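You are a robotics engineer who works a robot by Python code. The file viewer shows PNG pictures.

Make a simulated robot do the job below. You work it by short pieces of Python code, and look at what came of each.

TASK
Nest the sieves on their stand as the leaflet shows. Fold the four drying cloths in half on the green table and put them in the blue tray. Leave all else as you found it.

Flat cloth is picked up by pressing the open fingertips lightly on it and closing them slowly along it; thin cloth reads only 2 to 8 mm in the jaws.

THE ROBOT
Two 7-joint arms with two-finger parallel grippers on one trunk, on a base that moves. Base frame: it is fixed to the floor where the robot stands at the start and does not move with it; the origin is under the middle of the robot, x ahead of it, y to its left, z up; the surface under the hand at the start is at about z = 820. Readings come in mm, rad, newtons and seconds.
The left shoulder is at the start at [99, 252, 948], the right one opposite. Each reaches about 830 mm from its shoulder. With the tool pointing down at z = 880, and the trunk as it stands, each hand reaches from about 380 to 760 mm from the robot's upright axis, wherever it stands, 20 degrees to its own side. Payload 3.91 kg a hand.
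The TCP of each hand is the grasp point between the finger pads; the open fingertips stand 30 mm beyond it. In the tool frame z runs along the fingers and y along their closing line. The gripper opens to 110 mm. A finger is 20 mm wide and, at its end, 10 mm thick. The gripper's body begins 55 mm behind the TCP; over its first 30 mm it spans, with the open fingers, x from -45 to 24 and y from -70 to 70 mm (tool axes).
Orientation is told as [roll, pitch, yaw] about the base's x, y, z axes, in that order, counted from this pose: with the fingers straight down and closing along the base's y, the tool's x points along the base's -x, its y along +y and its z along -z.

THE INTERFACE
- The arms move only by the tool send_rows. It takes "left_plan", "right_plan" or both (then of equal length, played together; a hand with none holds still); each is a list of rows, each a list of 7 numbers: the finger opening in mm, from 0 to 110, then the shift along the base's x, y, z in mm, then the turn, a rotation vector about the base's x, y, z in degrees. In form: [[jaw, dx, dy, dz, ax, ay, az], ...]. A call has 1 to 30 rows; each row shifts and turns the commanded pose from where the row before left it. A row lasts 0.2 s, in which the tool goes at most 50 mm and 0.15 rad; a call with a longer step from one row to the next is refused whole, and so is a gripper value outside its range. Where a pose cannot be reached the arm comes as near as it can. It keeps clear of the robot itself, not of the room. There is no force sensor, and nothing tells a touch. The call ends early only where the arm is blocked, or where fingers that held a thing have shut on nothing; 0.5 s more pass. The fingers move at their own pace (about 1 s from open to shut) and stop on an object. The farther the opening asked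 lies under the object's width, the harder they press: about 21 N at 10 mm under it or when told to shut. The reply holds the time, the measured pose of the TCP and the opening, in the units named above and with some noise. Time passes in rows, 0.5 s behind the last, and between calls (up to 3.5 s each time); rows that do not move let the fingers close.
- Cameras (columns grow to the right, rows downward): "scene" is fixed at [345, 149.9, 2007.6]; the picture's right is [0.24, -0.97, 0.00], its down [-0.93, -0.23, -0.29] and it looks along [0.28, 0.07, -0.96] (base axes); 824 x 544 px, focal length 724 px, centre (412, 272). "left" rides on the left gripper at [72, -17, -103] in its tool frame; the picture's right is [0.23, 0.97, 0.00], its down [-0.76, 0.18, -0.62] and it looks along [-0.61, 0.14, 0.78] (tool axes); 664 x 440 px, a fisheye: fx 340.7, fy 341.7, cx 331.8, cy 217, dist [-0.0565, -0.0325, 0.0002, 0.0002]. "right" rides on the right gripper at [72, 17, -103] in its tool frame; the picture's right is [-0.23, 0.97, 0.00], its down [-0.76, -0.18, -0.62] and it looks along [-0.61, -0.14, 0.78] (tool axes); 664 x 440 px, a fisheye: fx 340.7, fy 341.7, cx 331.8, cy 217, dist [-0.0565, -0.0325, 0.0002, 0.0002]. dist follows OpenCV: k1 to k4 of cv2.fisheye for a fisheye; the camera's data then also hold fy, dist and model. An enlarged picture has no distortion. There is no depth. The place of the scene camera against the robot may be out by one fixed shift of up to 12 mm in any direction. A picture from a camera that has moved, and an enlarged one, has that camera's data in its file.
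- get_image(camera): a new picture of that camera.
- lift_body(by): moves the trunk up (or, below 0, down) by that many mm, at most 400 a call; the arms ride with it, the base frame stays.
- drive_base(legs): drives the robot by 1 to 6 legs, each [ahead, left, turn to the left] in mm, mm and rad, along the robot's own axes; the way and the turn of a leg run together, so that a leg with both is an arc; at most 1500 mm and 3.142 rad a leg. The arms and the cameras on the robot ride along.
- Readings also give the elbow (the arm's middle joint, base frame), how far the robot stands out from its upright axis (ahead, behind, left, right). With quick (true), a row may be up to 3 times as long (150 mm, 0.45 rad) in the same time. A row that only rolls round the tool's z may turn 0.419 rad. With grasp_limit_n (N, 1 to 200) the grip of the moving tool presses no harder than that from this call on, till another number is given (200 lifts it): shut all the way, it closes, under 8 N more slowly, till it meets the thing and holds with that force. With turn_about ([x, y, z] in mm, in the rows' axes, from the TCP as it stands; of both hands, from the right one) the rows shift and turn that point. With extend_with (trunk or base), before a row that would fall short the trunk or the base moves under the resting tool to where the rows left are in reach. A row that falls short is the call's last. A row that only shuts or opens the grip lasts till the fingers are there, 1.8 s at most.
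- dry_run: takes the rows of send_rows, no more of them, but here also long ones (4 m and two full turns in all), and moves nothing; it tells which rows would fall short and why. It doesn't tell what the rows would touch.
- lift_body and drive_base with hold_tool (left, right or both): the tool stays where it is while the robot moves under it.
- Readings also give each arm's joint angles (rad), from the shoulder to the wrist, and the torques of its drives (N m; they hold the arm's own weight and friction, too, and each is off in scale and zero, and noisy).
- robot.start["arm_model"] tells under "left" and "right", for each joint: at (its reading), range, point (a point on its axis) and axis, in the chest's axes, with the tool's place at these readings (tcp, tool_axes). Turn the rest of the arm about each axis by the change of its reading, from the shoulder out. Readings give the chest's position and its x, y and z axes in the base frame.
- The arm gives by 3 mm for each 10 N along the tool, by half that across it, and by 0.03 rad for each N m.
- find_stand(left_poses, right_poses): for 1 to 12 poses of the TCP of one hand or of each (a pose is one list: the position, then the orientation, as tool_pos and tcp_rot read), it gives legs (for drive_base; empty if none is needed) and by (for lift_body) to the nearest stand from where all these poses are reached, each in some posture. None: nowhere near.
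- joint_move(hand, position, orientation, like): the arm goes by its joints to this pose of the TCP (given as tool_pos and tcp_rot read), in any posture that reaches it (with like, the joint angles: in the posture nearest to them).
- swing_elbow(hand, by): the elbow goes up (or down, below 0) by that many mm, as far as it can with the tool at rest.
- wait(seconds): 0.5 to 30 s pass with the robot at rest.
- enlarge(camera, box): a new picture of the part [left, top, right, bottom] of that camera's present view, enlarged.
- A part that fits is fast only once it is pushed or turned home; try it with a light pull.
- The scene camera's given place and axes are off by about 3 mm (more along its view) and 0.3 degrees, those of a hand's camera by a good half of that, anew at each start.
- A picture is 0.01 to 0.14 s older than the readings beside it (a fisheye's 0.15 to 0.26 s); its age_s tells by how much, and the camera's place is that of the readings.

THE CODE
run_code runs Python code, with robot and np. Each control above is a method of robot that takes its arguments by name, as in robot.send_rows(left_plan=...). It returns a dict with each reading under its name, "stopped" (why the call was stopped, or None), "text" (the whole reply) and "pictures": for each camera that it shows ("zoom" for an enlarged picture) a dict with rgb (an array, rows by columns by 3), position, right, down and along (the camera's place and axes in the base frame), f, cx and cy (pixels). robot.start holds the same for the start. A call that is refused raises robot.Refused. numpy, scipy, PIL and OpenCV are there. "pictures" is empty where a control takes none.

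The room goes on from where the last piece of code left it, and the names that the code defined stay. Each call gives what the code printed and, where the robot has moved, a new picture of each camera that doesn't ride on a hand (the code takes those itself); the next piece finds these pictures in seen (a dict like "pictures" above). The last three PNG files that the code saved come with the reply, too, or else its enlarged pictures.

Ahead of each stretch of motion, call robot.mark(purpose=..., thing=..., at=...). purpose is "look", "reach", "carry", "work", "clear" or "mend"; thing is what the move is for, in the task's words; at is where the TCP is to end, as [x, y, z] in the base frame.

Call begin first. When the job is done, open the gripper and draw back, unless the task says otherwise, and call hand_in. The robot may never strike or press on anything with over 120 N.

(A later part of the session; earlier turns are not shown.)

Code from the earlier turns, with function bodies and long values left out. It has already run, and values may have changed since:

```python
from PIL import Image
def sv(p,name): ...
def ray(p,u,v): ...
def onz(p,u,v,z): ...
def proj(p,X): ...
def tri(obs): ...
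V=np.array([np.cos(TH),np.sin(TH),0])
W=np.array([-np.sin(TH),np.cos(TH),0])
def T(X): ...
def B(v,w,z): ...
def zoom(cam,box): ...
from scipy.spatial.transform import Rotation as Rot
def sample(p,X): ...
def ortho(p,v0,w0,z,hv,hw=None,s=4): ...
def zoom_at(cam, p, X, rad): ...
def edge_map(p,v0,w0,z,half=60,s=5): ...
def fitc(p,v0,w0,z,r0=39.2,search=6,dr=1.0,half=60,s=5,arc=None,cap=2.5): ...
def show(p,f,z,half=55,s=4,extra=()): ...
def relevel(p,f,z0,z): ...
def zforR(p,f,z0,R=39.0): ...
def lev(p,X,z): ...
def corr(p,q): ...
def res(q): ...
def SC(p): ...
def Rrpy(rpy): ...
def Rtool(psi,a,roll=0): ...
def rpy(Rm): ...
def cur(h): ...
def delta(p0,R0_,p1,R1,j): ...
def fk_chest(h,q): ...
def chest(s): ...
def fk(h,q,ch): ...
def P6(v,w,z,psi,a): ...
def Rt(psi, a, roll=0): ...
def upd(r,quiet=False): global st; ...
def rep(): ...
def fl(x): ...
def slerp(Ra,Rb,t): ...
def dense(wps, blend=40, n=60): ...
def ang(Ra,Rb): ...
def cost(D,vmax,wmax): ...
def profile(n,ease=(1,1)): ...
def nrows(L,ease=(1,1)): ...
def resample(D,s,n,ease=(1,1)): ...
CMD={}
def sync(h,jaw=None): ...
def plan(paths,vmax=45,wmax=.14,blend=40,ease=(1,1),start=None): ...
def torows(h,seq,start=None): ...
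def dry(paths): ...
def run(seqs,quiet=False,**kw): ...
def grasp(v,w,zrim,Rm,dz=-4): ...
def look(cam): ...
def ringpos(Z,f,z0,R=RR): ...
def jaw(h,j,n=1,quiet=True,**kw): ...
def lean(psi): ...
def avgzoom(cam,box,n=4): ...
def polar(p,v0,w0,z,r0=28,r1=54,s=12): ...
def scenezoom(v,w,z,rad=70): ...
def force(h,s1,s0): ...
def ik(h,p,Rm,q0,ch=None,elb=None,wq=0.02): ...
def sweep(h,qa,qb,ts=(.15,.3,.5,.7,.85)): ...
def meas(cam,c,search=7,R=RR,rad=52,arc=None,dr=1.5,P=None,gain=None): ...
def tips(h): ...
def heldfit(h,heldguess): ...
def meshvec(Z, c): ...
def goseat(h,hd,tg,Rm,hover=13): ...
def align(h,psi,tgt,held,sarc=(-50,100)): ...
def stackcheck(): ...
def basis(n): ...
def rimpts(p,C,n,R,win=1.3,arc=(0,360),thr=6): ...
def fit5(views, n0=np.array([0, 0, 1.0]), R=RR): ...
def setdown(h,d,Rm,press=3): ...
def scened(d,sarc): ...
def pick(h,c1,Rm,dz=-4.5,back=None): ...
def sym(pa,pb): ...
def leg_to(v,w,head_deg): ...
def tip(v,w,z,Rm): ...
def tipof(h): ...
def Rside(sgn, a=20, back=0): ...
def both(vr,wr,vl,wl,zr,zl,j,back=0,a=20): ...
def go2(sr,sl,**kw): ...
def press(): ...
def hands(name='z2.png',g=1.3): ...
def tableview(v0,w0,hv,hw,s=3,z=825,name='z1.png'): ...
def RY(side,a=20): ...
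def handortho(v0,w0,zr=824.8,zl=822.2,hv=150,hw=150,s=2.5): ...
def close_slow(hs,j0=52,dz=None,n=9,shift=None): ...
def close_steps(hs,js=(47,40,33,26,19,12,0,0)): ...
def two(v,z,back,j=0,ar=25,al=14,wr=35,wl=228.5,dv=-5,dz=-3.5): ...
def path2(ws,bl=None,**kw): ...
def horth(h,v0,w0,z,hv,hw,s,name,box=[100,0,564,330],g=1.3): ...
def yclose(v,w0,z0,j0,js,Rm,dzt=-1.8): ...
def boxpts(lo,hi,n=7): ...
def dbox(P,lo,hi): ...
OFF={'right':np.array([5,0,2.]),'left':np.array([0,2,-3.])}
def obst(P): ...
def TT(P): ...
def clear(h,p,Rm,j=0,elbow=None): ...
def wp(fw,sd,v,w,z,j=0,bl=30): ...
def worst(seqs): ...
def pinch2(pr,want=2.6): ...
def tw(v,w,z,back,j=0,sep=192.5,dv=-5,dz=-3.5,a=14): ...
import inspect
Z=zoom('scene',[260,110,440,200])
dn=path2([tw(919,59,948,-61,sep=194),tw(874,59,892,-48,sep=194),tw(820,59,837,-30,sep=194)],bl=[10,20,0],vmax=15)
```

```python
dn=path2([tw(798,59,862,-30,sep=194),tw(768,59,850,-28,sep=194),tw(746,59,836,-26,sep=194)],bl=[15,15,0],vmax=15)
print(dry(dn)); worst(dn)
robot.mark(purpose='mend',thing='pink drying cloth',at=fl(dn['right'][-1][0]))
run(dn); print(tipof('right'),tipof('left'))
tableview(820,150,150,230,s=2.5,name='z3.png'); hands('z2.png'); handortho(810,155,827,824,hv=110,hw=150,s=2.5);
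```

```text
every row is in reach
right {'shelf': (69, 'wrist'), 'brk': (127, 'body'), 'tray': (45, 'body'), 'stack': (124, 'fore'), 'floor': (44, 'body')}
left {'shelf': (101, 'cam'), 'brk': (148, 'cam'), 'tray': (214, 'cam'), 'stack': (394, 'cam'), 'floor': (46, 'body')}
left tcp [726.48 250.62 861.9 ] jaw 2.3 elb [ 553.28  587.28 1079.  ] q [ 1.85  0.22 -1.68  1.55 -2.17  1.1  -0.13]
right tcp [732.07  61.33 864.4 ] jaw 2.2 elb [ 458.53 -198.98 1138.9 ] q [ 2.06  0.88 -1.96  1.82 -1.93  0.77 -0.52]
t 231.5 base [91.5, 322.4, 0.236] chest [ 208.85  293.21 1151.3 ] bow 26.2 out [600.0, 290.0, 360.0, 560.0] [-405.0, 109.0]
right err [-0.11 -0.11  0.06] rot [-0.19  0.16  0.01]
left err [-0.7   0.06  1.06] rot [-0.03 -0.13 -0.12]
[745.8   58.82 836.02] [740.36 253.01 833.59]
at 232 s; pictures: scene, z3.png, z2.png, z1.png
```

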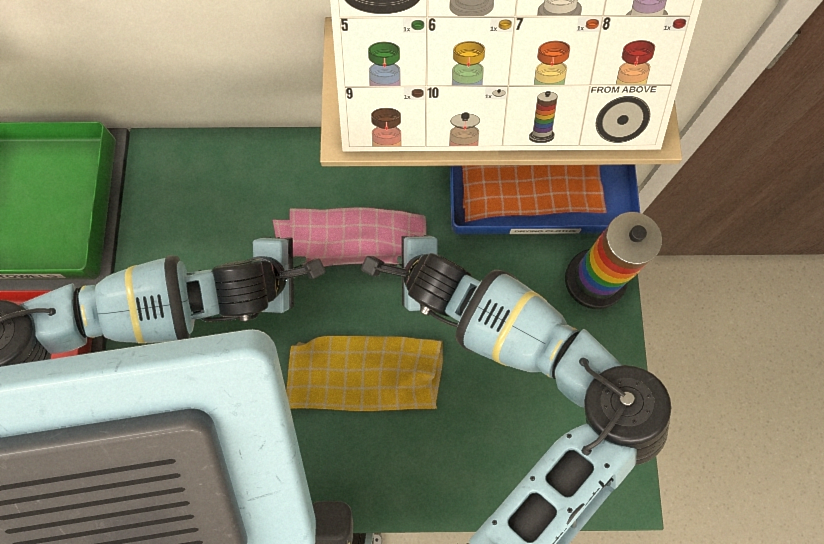

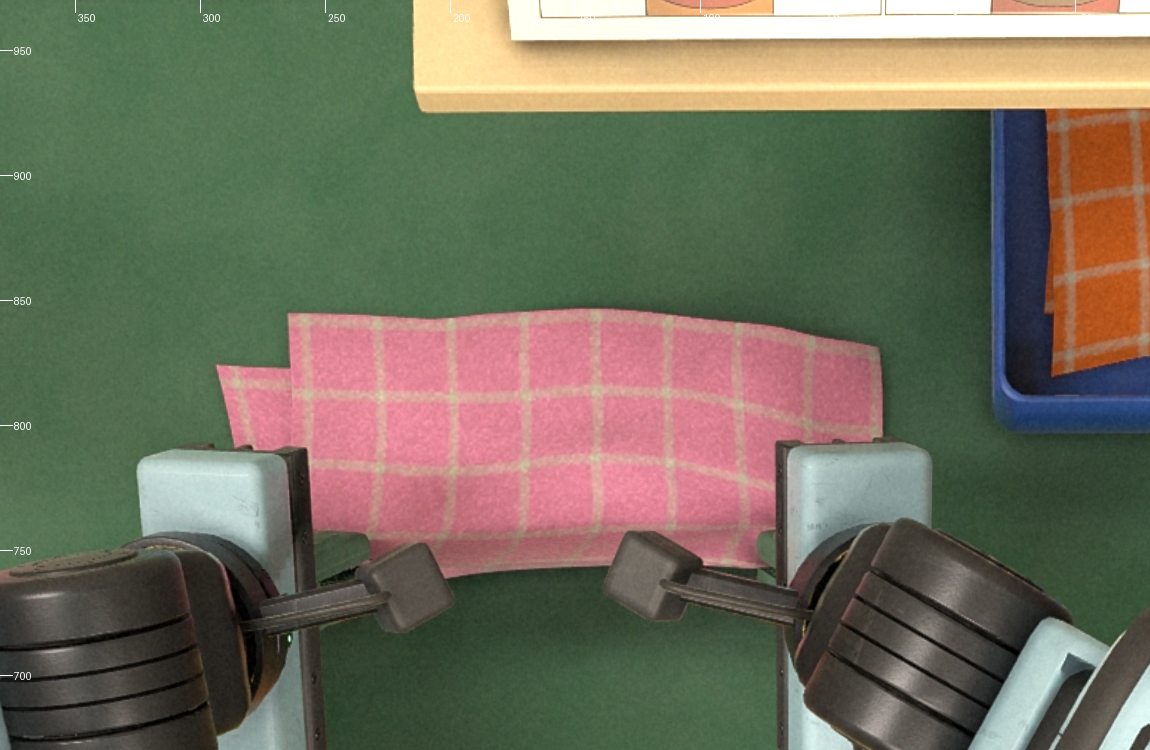

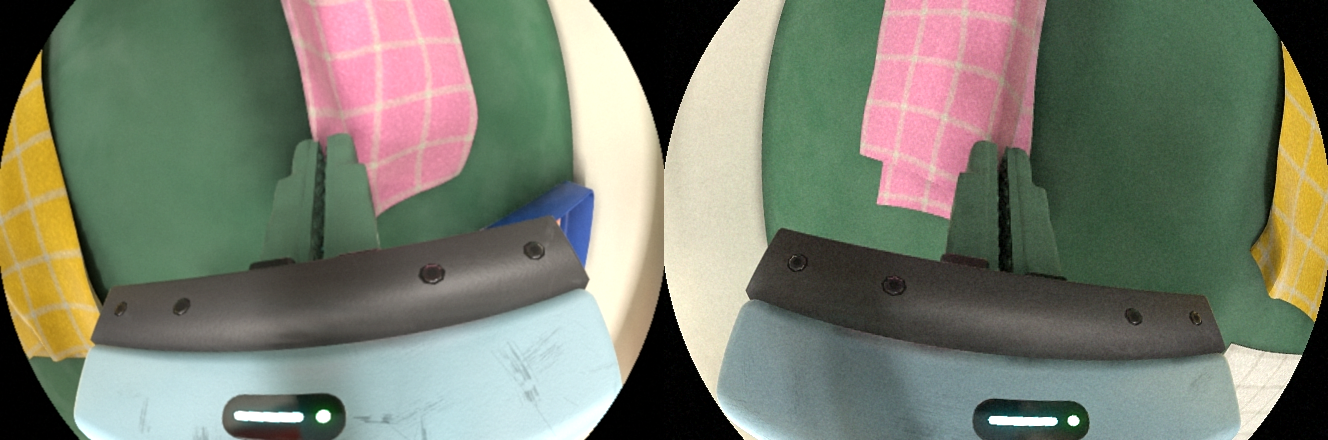

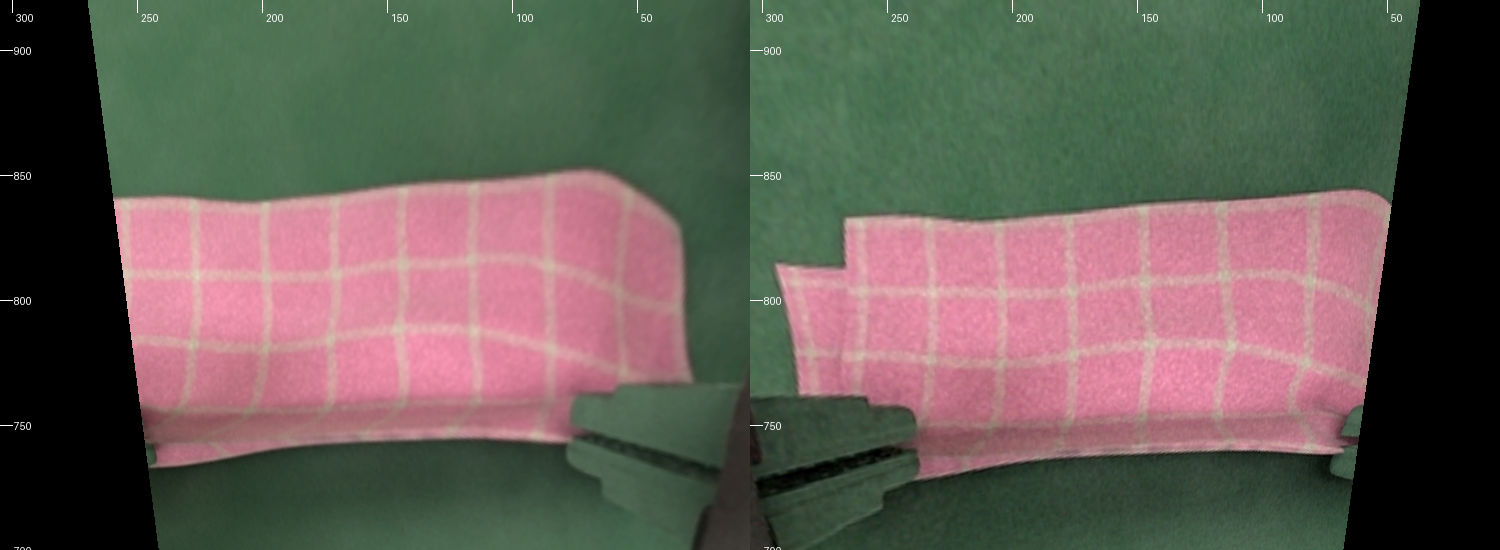

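```python
Z=zoom('right',[250,0,510,260]); Image.fromarray(np.clip(Z['rgb']*1.3,0,255).astype(np.uint8)).save('z1.png')
Z=zoom('left',[170,0,430,260]); Image.fromarray(np.clip(Z['rgb']*1.3,0,255).astype(np.uint8)).save('z2.png')
Z=zoom('scene',[260,185,440,290]); Image.fromarray(np.clip(Z['rgb']*1.3,0,255).astype(np.uint8)).save('z3.png')
```

```text
at 232 s; pictures: z1.png, z2.png, z3.png
```

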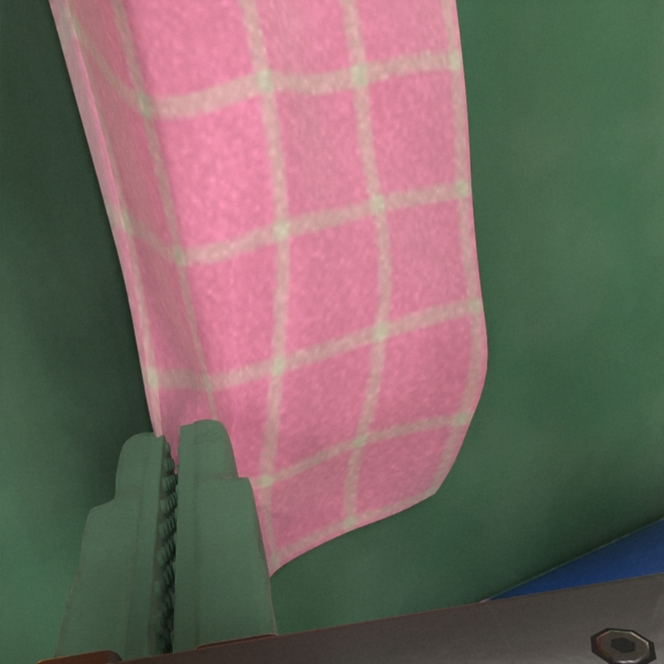

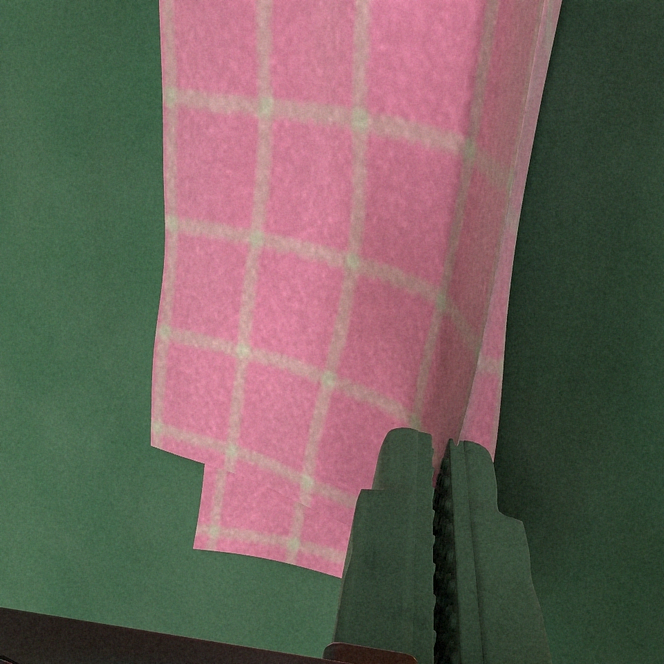

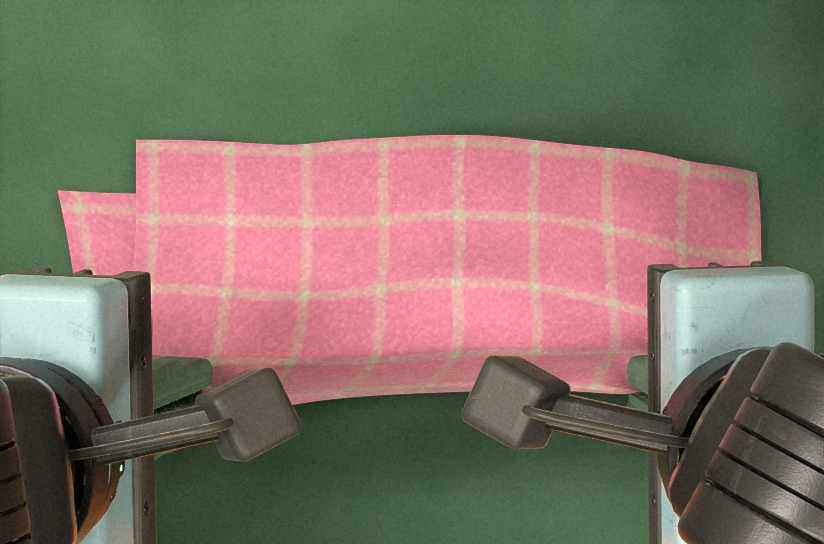

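```python
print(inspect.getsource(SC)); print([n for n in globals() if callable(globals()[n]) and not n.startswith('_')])
ZR=zoom('right',[250,0,510,260]); ZL=zoom('left',[170,0,430,260]); ZS=SC(zoom('scene',[260,185,440,290]))
def ray_(C,u,v): 
    d=np.array(C['along'])+np.array(C['right'])*(u-C['cx'])/C['f']+np.array(C['down'])*(v-C['cy'])/C['f']; return np.array(C['position'],float),d/np.linalg.norm(d)
def tri_(obs):
    A=np.zeros((3,3)); b=np.zeros(3); rs=[]
    for C,(u,v),off in obs:
        o,d=ray_(C,u,v); o=o-(V*off[0]+W*off[1]+np.array([0,0,off[2]])); M=np.eye(3)-np.outer(d,d); A+=M; b+=M@o; rs.append((o,M))
    X=np.linalg.solve(A,b); return np.round(T(X)),[round(float(np.linalg.norm(M@(X-o))),1) for o,M in rs]
print(OFF)
oR=(5,0,2); oL=(0,0,-3); o0=(0,0,0)
for nm,a,b in [('e1',(467,420),(683,165)),('e2',(477,307),(610,155)),('e3',(462,189),(536,148)),('e4',(456,60),(459,142)),('corner',(436,494),(759,171)),('3-1',(362,438),(683,247)),('3-2',(381,332),(610,230)),('3-3',(378,205),(536,216)),('3-4',(359,75),(459,212)),('2-2',(280,362),(613,302)),('2-3',(281,230),(536,289)),('2-4',(264,78),(457,283)),('1-2',(210,385),(610,355)),('1-4',(147,105),(455,356)),('m-2',(152,380),(598,385))]:
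    print(nm,*tri_([(ZR,a,oR),(ZS,b,o0)]))
for nm,a,b in [('topcorner',(151,446),(136,140)),('botcorner',(193,549),(58,190)),('e7',(165,332),(230,150)),('e6',(170,224),(307,152)),('e5',(174,96),(384,146)),('3-7',(242,352),(229,220)),('3-6',(256,238),(306,221)),('3-5',(265,106),(384,219)),('2-7',(329,380),(225,293)),('2-6',(352,262),(304,297)),('2-5',(360,120),(381,290)),('1-7',(415,420),(216,361)),('1-6',(440,300),(297,360)),('1-5',(468,148),(376,358))]:
    print(nm,*tri_([(ZL,a,oL),(ZS,b,o0)]))
```

```text
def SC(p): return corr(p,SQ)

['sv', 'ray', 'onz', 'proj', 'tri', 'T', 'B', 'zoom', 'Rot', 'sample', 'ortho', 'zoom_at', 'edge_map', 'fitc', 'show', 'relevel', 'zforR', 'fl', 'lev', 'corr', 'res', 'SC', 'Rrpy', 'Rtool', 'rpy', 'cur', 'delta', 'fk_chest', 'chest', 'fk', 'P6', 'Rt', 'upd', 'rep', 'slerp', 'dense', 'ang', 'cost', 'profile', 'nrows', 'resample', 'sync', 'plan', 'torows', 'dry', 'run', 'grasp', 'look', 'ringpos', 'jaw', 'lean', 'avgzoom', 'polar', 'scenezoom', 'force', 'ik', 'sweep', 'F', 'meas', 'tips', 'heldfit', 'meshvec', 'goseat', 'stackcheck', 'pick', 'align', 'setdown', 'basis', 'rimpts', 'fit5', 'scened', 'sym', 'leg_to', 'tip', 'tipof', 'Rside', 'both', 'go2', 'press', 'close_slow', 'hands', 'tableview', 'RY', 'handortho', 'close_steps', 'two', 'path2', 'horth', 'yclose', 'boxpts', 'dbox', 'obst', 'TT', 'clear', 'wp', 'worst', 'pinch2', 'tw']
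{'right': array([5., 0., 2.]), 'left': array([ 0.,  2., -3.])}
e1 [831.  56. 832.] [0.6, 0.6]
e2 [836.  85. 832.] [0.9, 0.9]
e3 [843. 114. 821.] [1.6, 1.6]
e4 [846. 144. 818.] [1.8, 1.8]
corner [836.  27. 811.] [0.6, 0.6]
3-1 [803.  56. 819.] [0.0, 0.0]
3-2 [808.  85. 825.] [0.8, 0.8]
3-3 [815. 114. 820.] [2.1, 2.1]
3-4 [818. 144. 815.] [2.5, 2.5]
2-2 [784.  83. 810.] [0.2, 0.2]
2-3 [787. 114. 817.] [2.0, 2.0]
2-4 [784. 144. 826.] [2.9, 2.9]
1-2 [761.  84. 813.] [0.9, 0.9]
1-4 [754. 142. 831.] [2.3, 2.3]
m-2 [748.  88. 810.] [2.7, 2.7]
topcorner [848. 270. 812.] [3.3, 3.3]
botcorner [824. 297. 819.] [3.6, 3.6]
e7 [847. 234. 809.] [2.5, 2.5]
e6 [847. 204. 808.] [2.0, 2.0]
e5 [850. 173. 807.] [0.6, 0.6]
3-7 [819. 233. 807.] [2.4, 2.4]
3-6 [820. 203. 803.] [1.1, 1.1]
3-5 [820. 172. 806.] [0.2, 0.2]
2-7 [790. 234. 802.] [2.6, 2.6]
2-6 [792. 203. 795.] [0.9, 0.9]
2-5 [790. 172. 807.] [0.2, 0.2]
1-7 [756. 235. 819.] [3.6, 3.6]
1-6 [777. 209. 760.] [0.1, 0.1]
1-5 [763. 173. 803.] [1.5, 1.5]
at 232 s; pictures: 486_zoom.png, 487_zoom.png, 488_zoom.png
```

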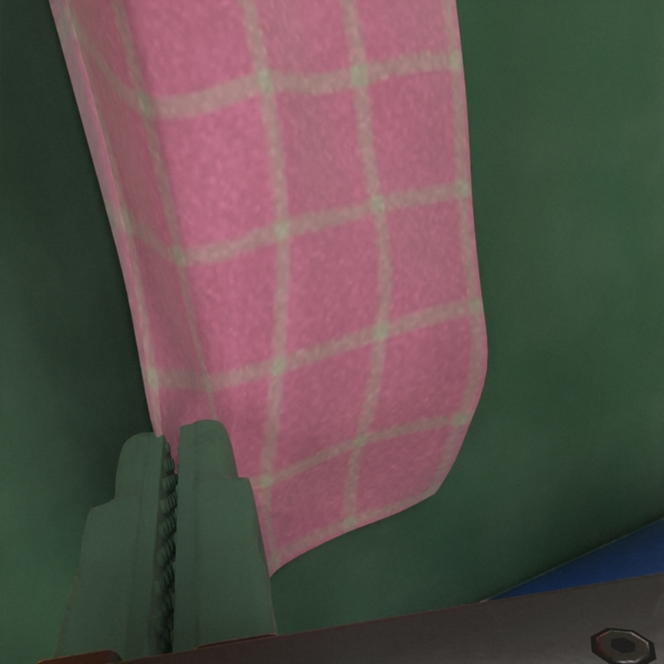

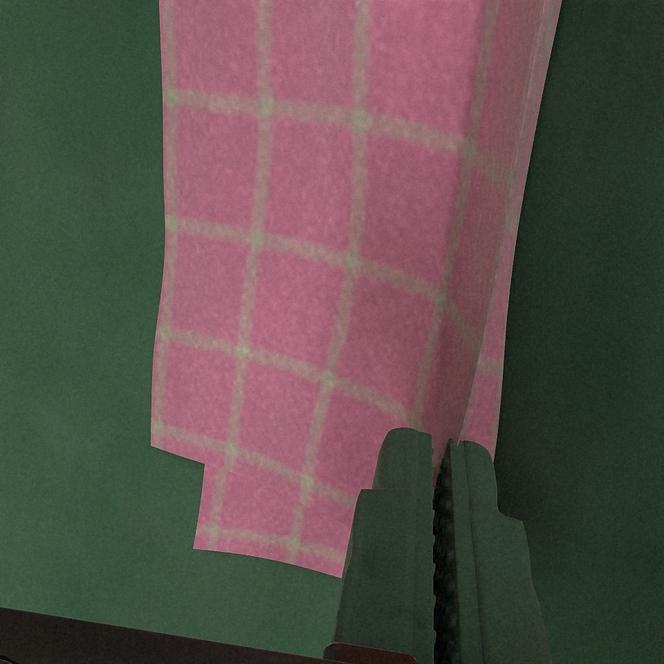

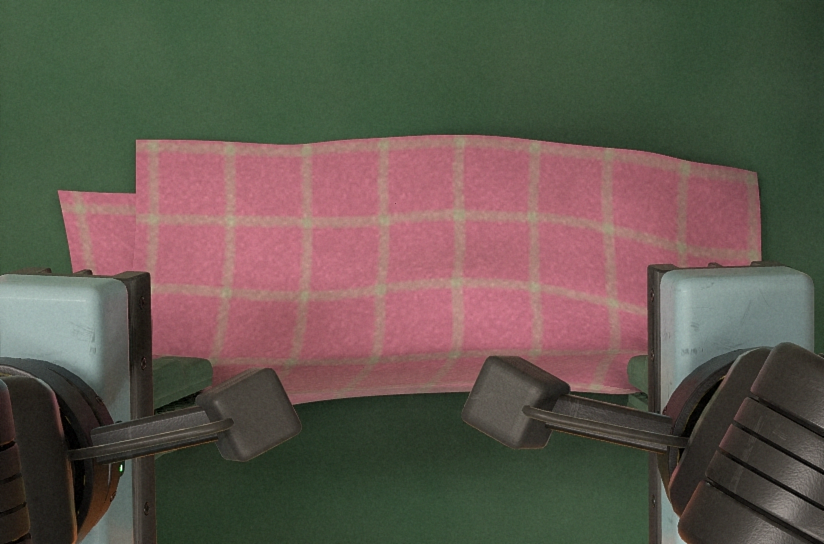

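```python
up=path2([tw(738,59,880,-20,sep=194),tw(712,59,945,-8,sep=194),tw(680,59,985,0,sep=194)],bl=[20,25,0],vmax=22,wmax=.1)
print(len(up['right']),dry(up)); worst(up)
for back,v in ((15,650),(25,620)):
    s=tw(v,59,985,back,sep=194); print(back,v,clear('right',s[0][0],s[0][1]),clear('left',s[1][0],s[1][1]))
```

```text
10 every row is in reach
right {'shelf': (37, 'body'), 'brk': (141, 'body'), 'tray': (77, 'body'), 'stack': (141, 'fore'), 'floor': (55, 'body')}
left {'shelf': (67, 'cam'), 'brk': (163, 'body'), 'tray': (233, 'cam'), 'stack': (394, 'cam'), 'floor': (57, 'body')}
15 650 (484, {'shelf': (31, 'wrist'), 'brk': (155, 'body'), 'tray': (181, 'body'), 'stack': (167, 'fore'), 'floor': (212, 'body')}) (536, {'shelf': (60, 'cam'), 'brk': (173, 'cam'), 'tray': (303, 'fing'), 'stack': (399, 'cam'), 'floor': (214, 'body')})
25 620 (488, {'shelf': (26, 'wrist'), 'brk': (164, 'body'), 'tray': (176, 'body'), 'stack': (160, 'fore'), 'floor': (196, 'body')}) (540, {'shelf': (63, 'cam'), 'brk': (174, 'cam'), 'tray': (305, 'cam'), 'stack': (397, 'cam'), 'floor': (198, 'body')})
at 232 s; pictures: scene
```

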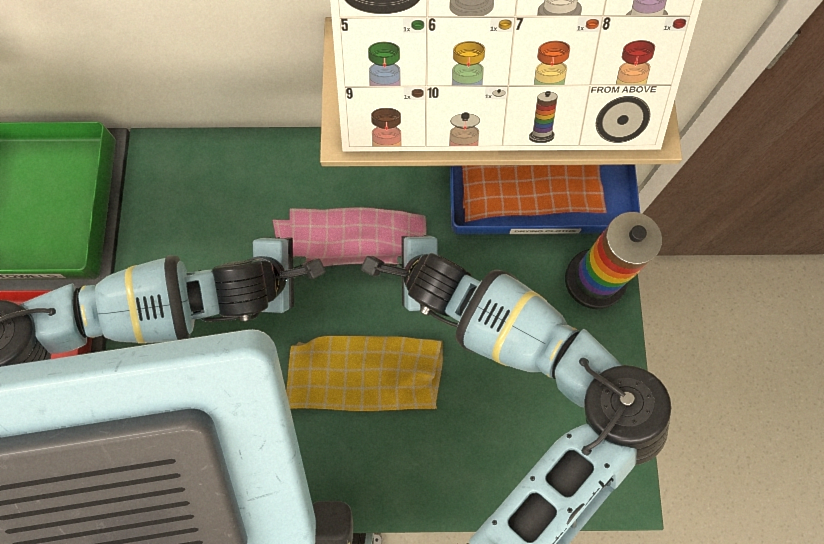

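```python
up=path2([tw(736,59,880,-20,sep=193),tw(708,59,945,-8,sep=193),tw(675,59,985,0,sep=193)],bl=[20,25,0],vmax=22,wmax=.1)
robot.mark(purpose='mend',thing='pink drying cloth',at=fl(up['right'][-1][0]))
run(up); print(tipof('right'),tipof('left'))
hands('z2.png'); Z=zoom('scene',[240,190,460,330]); Image.fromarray(np.clip(Z['rgb']*1.3,0,255).astype(np.uint8)).save('z3.png')
```

```text
left tcp [ 668.95  250.02 1014.9 ] jaw 2.3 elb [ 559.87  580.61 1151.1 ] q [ 2.03  0.2  -1.41  1.5  -1.51  1.49 -0.26]
right tcp [ 675.32   61.37 1017.1 ] jaw 2.2 elb [ 450.98 -197.01 1206.2 ] q [ 2.33  0.87 -1.8   1.76 -1.22  1.35 -0.74]
t 234.0 base [91.5, 322.4, 0.236] chest [ 208.54  293.19 1152.5 ] bow 26.1 out [570.0, 290.0, 360.0, 560.0] [-405.0, 109.0]
right err [ 0.32 -0.08  0.57] rot [0.07 0.13 0.15]
left err [-1.05  0.47  1.87] rot [-0.13  0.14  0.16]
[675.26  58.97 985.57] [668.85 252.41 983.37]
at 236 s; pictures: scene, z2.png, z3.png
```

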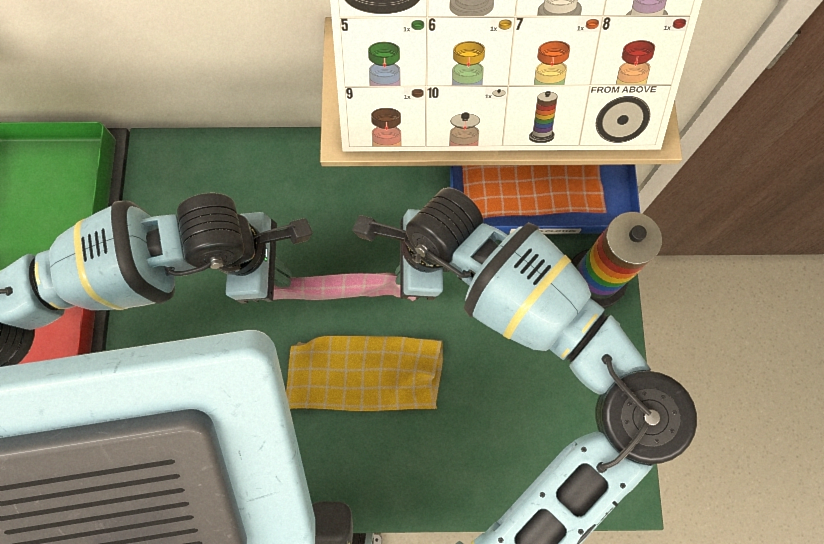

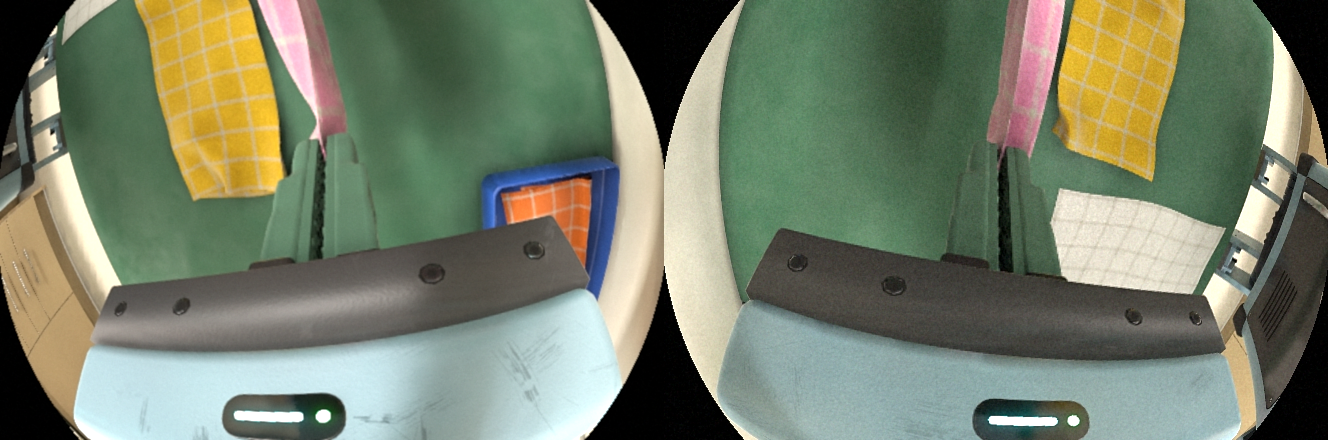

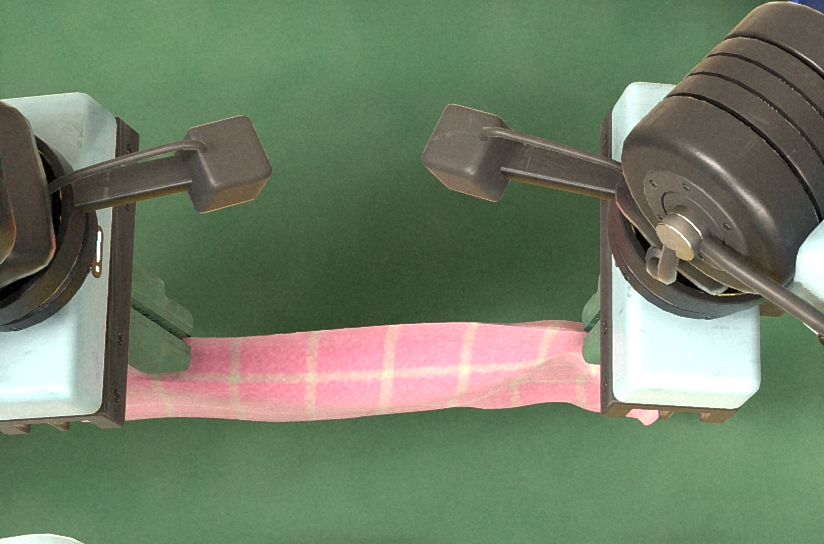

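```python
Z=zoom('right',[220,0,400,180]); Image.fromarray(np.clip(Z['rgb']*1.0,0,255).astype(np.uint8)).save('z1.png')
Z=zoom('left',[270,0,450,180]); Image.fromarray(np.clip(Z['rgb']*1.0,0,255).astype(np.uint8)).save('z2.png')
Z=zoom('scene',[265,255,425,320]); Image.fromarray(np.clip(Z['rgb']*1.0,0,255).astype(np.uint8)).save('z3.png')
```

```text
at 236 s; pictures: z1.png, z2.png, z3.png
```

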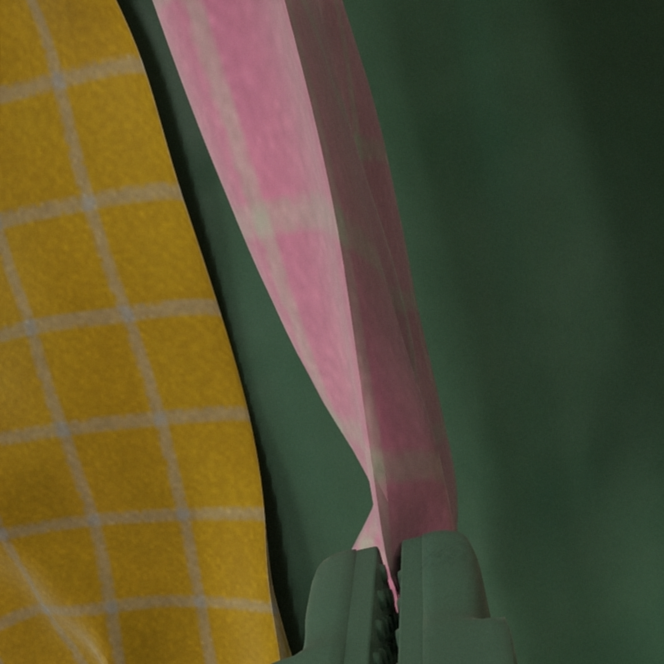

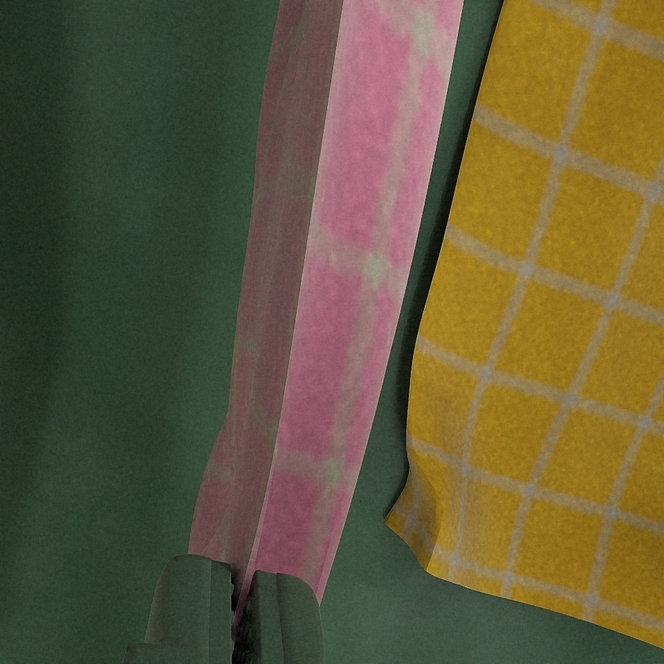

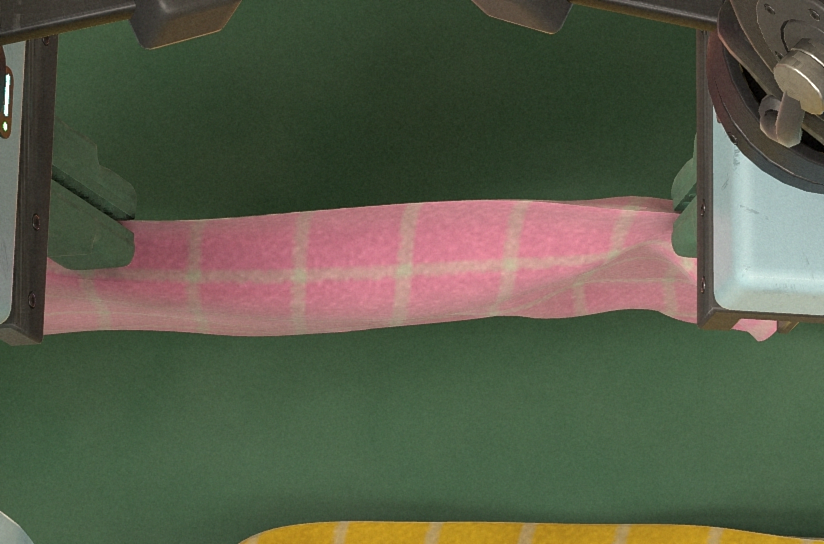

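```python
ZS=SC(Z)
for nm,uv in [('corner',(762,340)),('corner2',(776,328)),('edge',(690,322)),('edge',(640,309)),('edge',(560,319)),('edge',(500,316)),('edge',(300,336)),('edge',(100,331)),('stripe a',(672,290)),('stripe b',(580,298)),('stripe top a',(620,240)),('stripe top b',(512,264)),('stripe top c',(404,271)),('d',(298,274)),('e',(194,274)),('f',(90,278))]:
    o,d=ray_(ZS,*uv); print(nm,[np.round(T(o+d*(z-o[2])/d[2]))[:2].tolist() for z in (865,920,975)])
```

```text
corner [[668.0, 51.0], [654.0, 51.0], [640.0, 52.0]]
corner2 [[672.0, 46.0], [658.0, 47.0], [643.0, 48.0]]
edge [[674.0, 74.0], [660.0, 73.0], [645.0, 72.0]]
edge [[678.0, 89.0], [664.0, 88.0], [649.0, 87.0]]
edge [[675.0, 115.0], [661.0, 112.0], [646.0, 109.0]]
edge [[676.0, 133.0], [662.0, 130.0], [647.0, 126.0]]
edge [[670.0, 196.0], [656.0, 190.0], [641.0, 183.0]]
edge [[672.0, 259.0], [657.0, 250.0], [643.0, 240.0]]
stripe a [[685.0, 79.0], [670.0, 78.0], [655.0, 77.0]]
stripe b [[682.0, 108.0], [667.0, 106.0], [652.0, 104.0]]
stripe top a [[701.0, 96.0], [685.0, 94.0], [670.0, 92.0]]
stripe top b [[693.0, 130.0], [678.0, 127.0], [662.0, 123.0]]
stripe top c [[691.0, 164.0], [676.0, 159.0], [660.0, 154.0]]
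d [[690.0, 198.0], [675.0, 191.0], [660.0, 184.0]]
e [[690.0, 231.0], [675.0, 222.0], [660.0, 214.0]]
f [[689.0, 263.0], [674.0, 254.0], [659.0, 244.0]]
at 236 s; pictures: none, as the robot has not moved
```

```python
dn=path2([tw(684,59,946,-5,sep=193),tw(740,59,920,-22,sep=193),tw(795,59,884,-27,sep=193),tw(852,59,835,-18,sep=193)],bl=[15,20,20,0],vmax=16,wmax=.09)
print(len(dn['right']),dry(dn)); worst(dn)
```

```text
17 every row is in reach
right {'shelf': (22, 'wrist'), 'brk': (81, 'cam'), 'tray': (30, 'body'), 'stack': (120, 'fore'), 'floor': (58, 'body')}
left {'shelf': (72, 'cam'), 'brk': (89, 'cam'), 'tray': (209, 'cam'), 'stack': (393, 'cam'), 'floor': (59, 'body')}
at 236 s; pictures: scene
```

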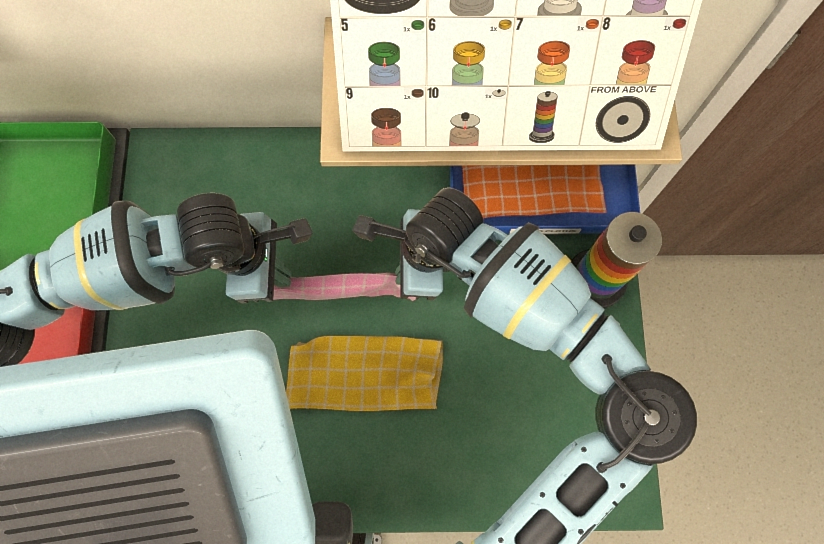

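```python
robot.mark(purpose='work',thing='pink drying cloth',at=fl(dn['right'][-1][0]))
run(dn); print(tipof('right'),tipof('left'))
tableview(790,150,130,200,s=3,name='z3.png'); hands('z2.png')
```

```text
left tcp [836.08 249.76 862.5 ] jaw 2.3 elb [ 554.09  503.54 1079.  ] q [ 1.84 -0.03 -1.56  0.8  -1.79  1.06 -0.75]
right tcp [842.35  61.13 866.3 ] jaw 2.2 elb [ 518.94 -118.02 1121.  ] q [ 1.99  0.58 -1.83  1.15 -1.43  0.91 -1.07]
t 239.8 base [91.5, 322.4, 0.236] chest [ 209.29  292.9  1150.1 ] bow 26.4 out [720.0, 290.0, 310.0, 480.0] [-405.0, 109.0]
right err [ 0.1  -0.31  1.32] rot [-0.1   0.09  0.1 ]
left err [-1.17  0.21  1.02] rot [-0.18  0.09 -0.11]
[852.04  58.67 836.3 ] [845.76 252.11 832.49]
at 240 s; pictures: scene, z3.png, z2.png
```

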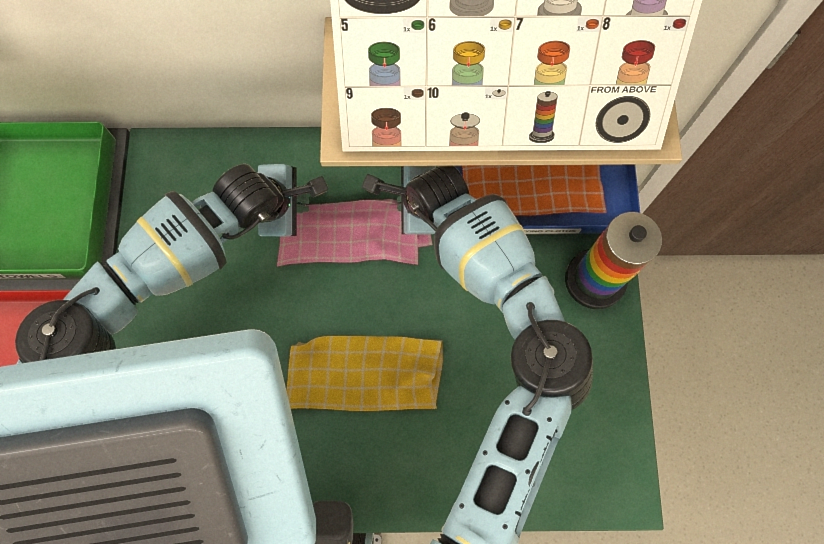

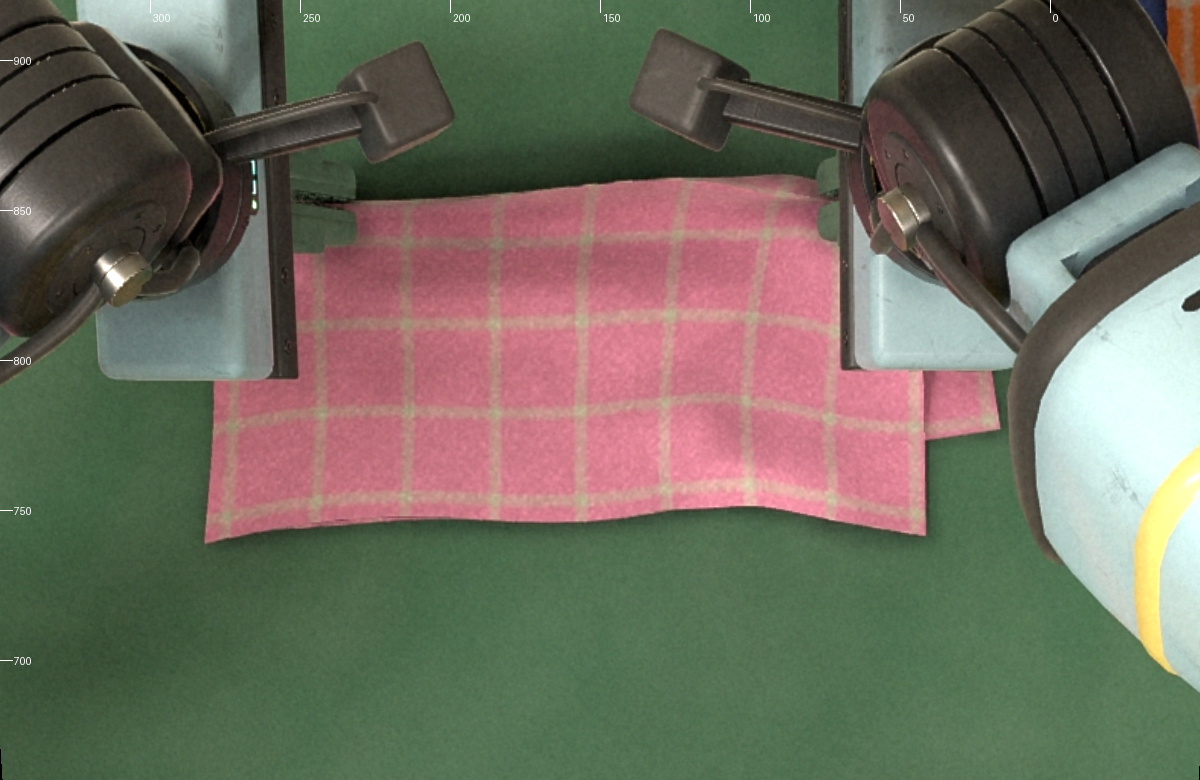

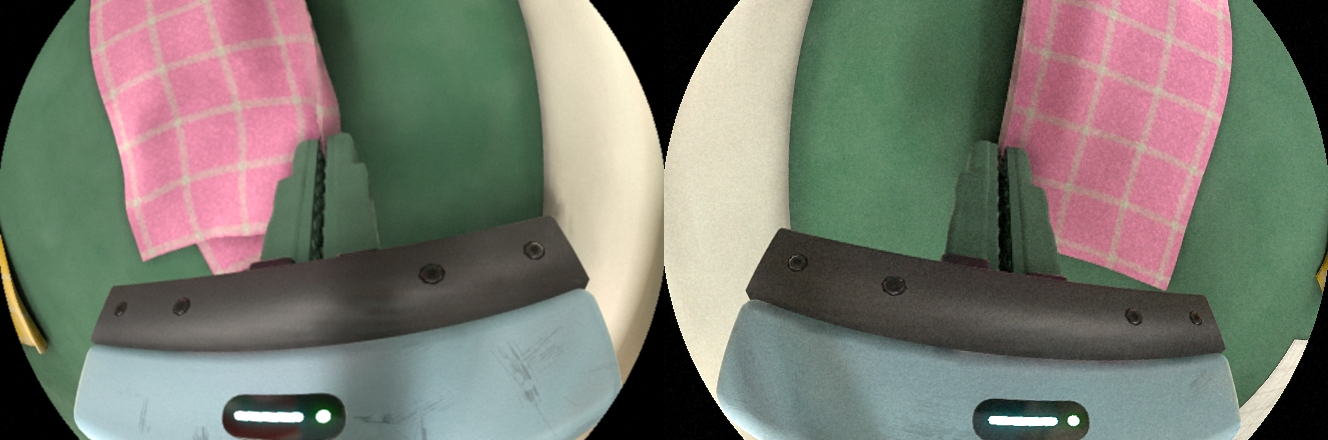

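```python
def yaw_(s,deg,h):
    p,Rm,j=s; t=p+Rm@np.array([-10.,0,30]); Q=Rot.from_euler('z',deg,degrees=True).as_matrix(); R2=Q@Rm
    return (t-R2@np.array([-10.,0,30]),R2,j)
for vr,vl,br,bl_ in ((908,926,-29,-36),(908,926,-27,-33),(912,930,-30,-38)):
    A,Bm=Rside(1,14,br),Rside(-1,14,bl_); yw=-np.degrees(np.arctan((vl-vr+5)/192))
    sr=yaw_((tip(vr,62,835,A),A,0),yw,'right'); sl=yaw_((tip(vl,253.5,831.5,Bm),Bm,0),yw,'left')
    dg=plan({'right':[sr],'left':[sl]},vmax=18,wmax=.09); print(vr,vl,yw,len(dg['right']),dry(dg)); worst(dg)
```

```text
908 926 -6.831005949351525 6 every row is in reach
right {'shelf': (26, 'wrist'), 'brk': (65, 'cam'), 'tray': (26, 'body'), 'stack': (122, 'fore'), 'floor': (40, 'body')}
left {'shelf': (90, 'wrist'), 'brk': (89, 'cam'), 'tray': (209, 'cam'), 'stack': (403, 'cam'), 'floor': (29, 'body')}
908 926 -6.831005949351525 6 every row is in reach
right {'shelf': (26, 'wrist'), 'brk': (60, 'cam'), 'tray': (26, 'body'), 'stack': (122, 'fore'), 'floor': (43, 'body')}
left {'shelf': (90, 'wrist'), 'brk': (84, 'cam'), 'tray': (209, 'cam'), 'stack': (403, 'cam'), 'floor': (34, 'body')}
912 930 -6.831005949351525 6 every row is in reach
right {'shelf': (26, 'wrist'), 'brk': (65, 'cam'), 'tray': (25, 'body'), 'stack': (122, 'fore'), 'floor': (38, 'body')}
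left {'shelf': (90, 'wrist'), 'brk': (89, 'cam'), 'tray': (209, 'cam'), 'stack': (403, 'cam'), 'floor': (26, 'body')}
at 240 s; pictures: scene
```

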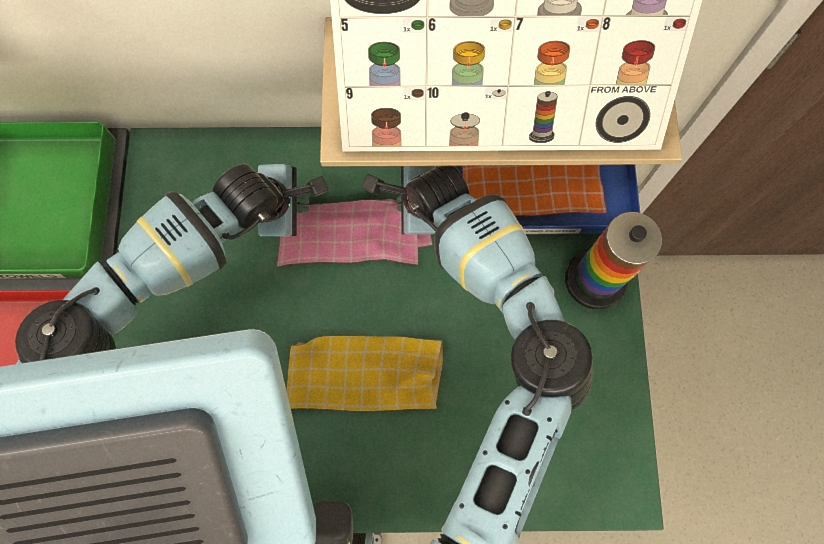

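```python
A,Bm=Rside(1,14,-28),Rside(-1,14,-34)
sr=yaw_((tip(911,63,836,A),A,0),6,'right'); sl=(tip(927,255,832,Bm),Bm,0)
dg=plan({'right':[sr],'left':[sl]},vmax=18,wmax=.09); t=dry(dg); print(len(dg['right']),t); worst(dg)
assert 'every row' in t
robot.mark(purpose='carry',thing='pink drying cloth',at=fl(dg['right'][-1][0]))
run(dg); print(tipof('right'),tipof('left'))
tableview(850,150,130,200,s=3,name='z3.png'); hands('z2.png')
```

```text
6 every row is in reach
right {'shelf': (26, 'wrist'), 'brk': (69, 'cam'), 'tray': (10, 'body'), 'stack': (121, 'fore'), 'floor': (42, 'body')}
left {'shelf': (89, 'wrist'), 'brk': (79, 'cam'), 'tray': (204, 'cam'), 'stack': (403, 'cam'), 'floor': (33, 'body')}
left tcp [908.52 252.75 859.8 ] jaw 2.3 elb [ 539.56  444.4  1070.8 ] q [ 1.81 -0.21 -1.56  0.37 -1.86  0.77 -0.96]
right tcp [895.85  63.76 864.1 ] jaw 2.2 elb [ 531.49  -88.16 1099.1 ] q [ 1.91  0.48 -1.74  0.92 -1.41  0.8  -1.35]
t 241.6 base [91.5, 322.4, 0.236] chest [ 209.41  292.97 1150.1 ] bow 26.4 out [780.0, 290.0, 320.0, 450.0] [-405.0, 109.0]
right err [-0.17 -0.13  0.26] rot [-0.17  0.06 -0.26]
left err [-0.85  0.19  1.66] rot [ 0.01 -0.09  0.25]
[910.77  62.73 836.24] [926.18 255.27 833.69]
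at 242 s; pictures: scene, z3.png, z2.png
```

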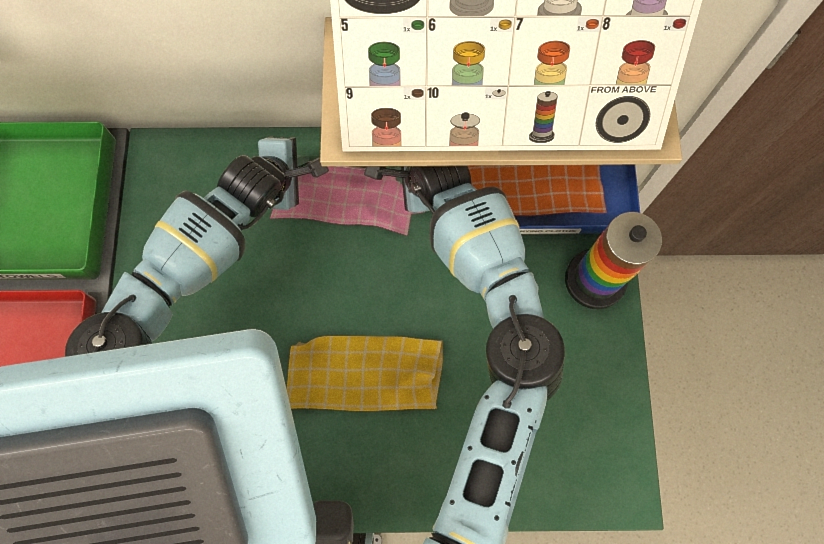

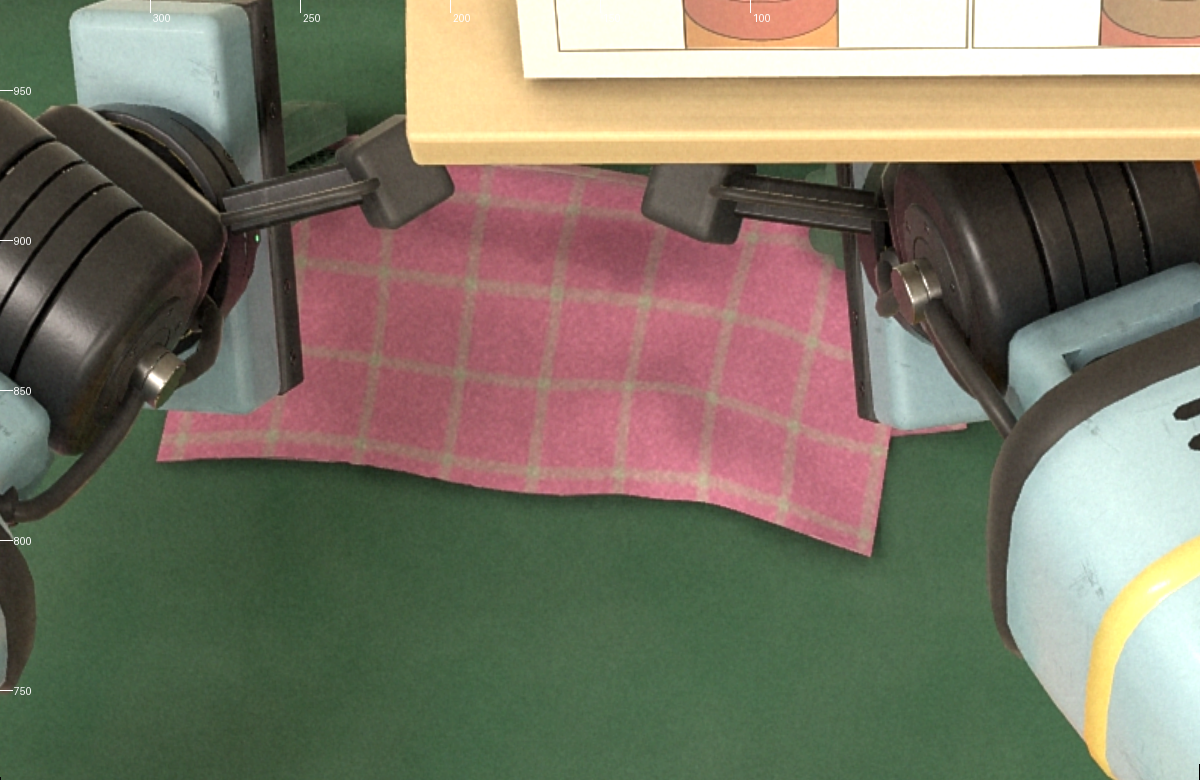

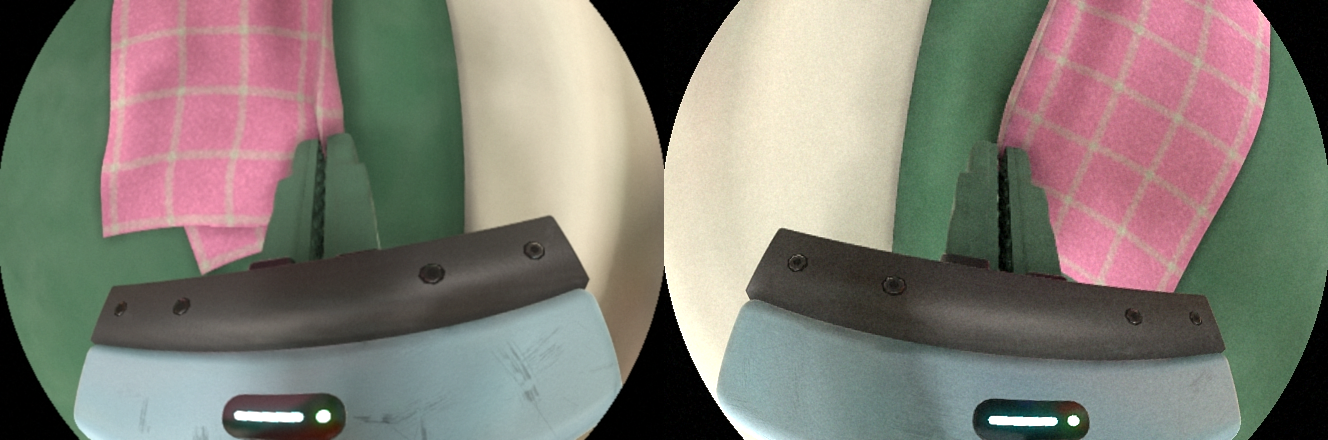

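```python
p0,R0,_=CMD['right']
A=Rside(1,14,-37); A1=yaw_((p0,A,0),-8,'right')[1]
Rc=Rot.from_euler('z',-9,degrees=True).as_matrix()@RY(0,20)
Rm_=slerp(A1,Rc,.5) if slerp.__code__.co_argcount==3 else None
sq=plan({'right':[(tip(893,66,868,A1),A1,22,10),(tip(850,72,876,Rm_),Rm_,32,25),(tip(808,74,856,Rc),Rc,42,0)]},vmax=25,wmax=.14,start={'right':(p0,R0,22)})
sq={'right':[(p0,R0,22)]+list(sq['right'])}
print(len(sq['right']),dry(sq)); worst(sq)
```

```text
17 every row is in reach
right {'shelf': (18, 'wrist'), 'brk': (36, 'cam'), 'tray': (10, 'body'), 'stack': (125, 'fore'), 'floor': (42, 'body')}
at 242 s; pictures: scene
```

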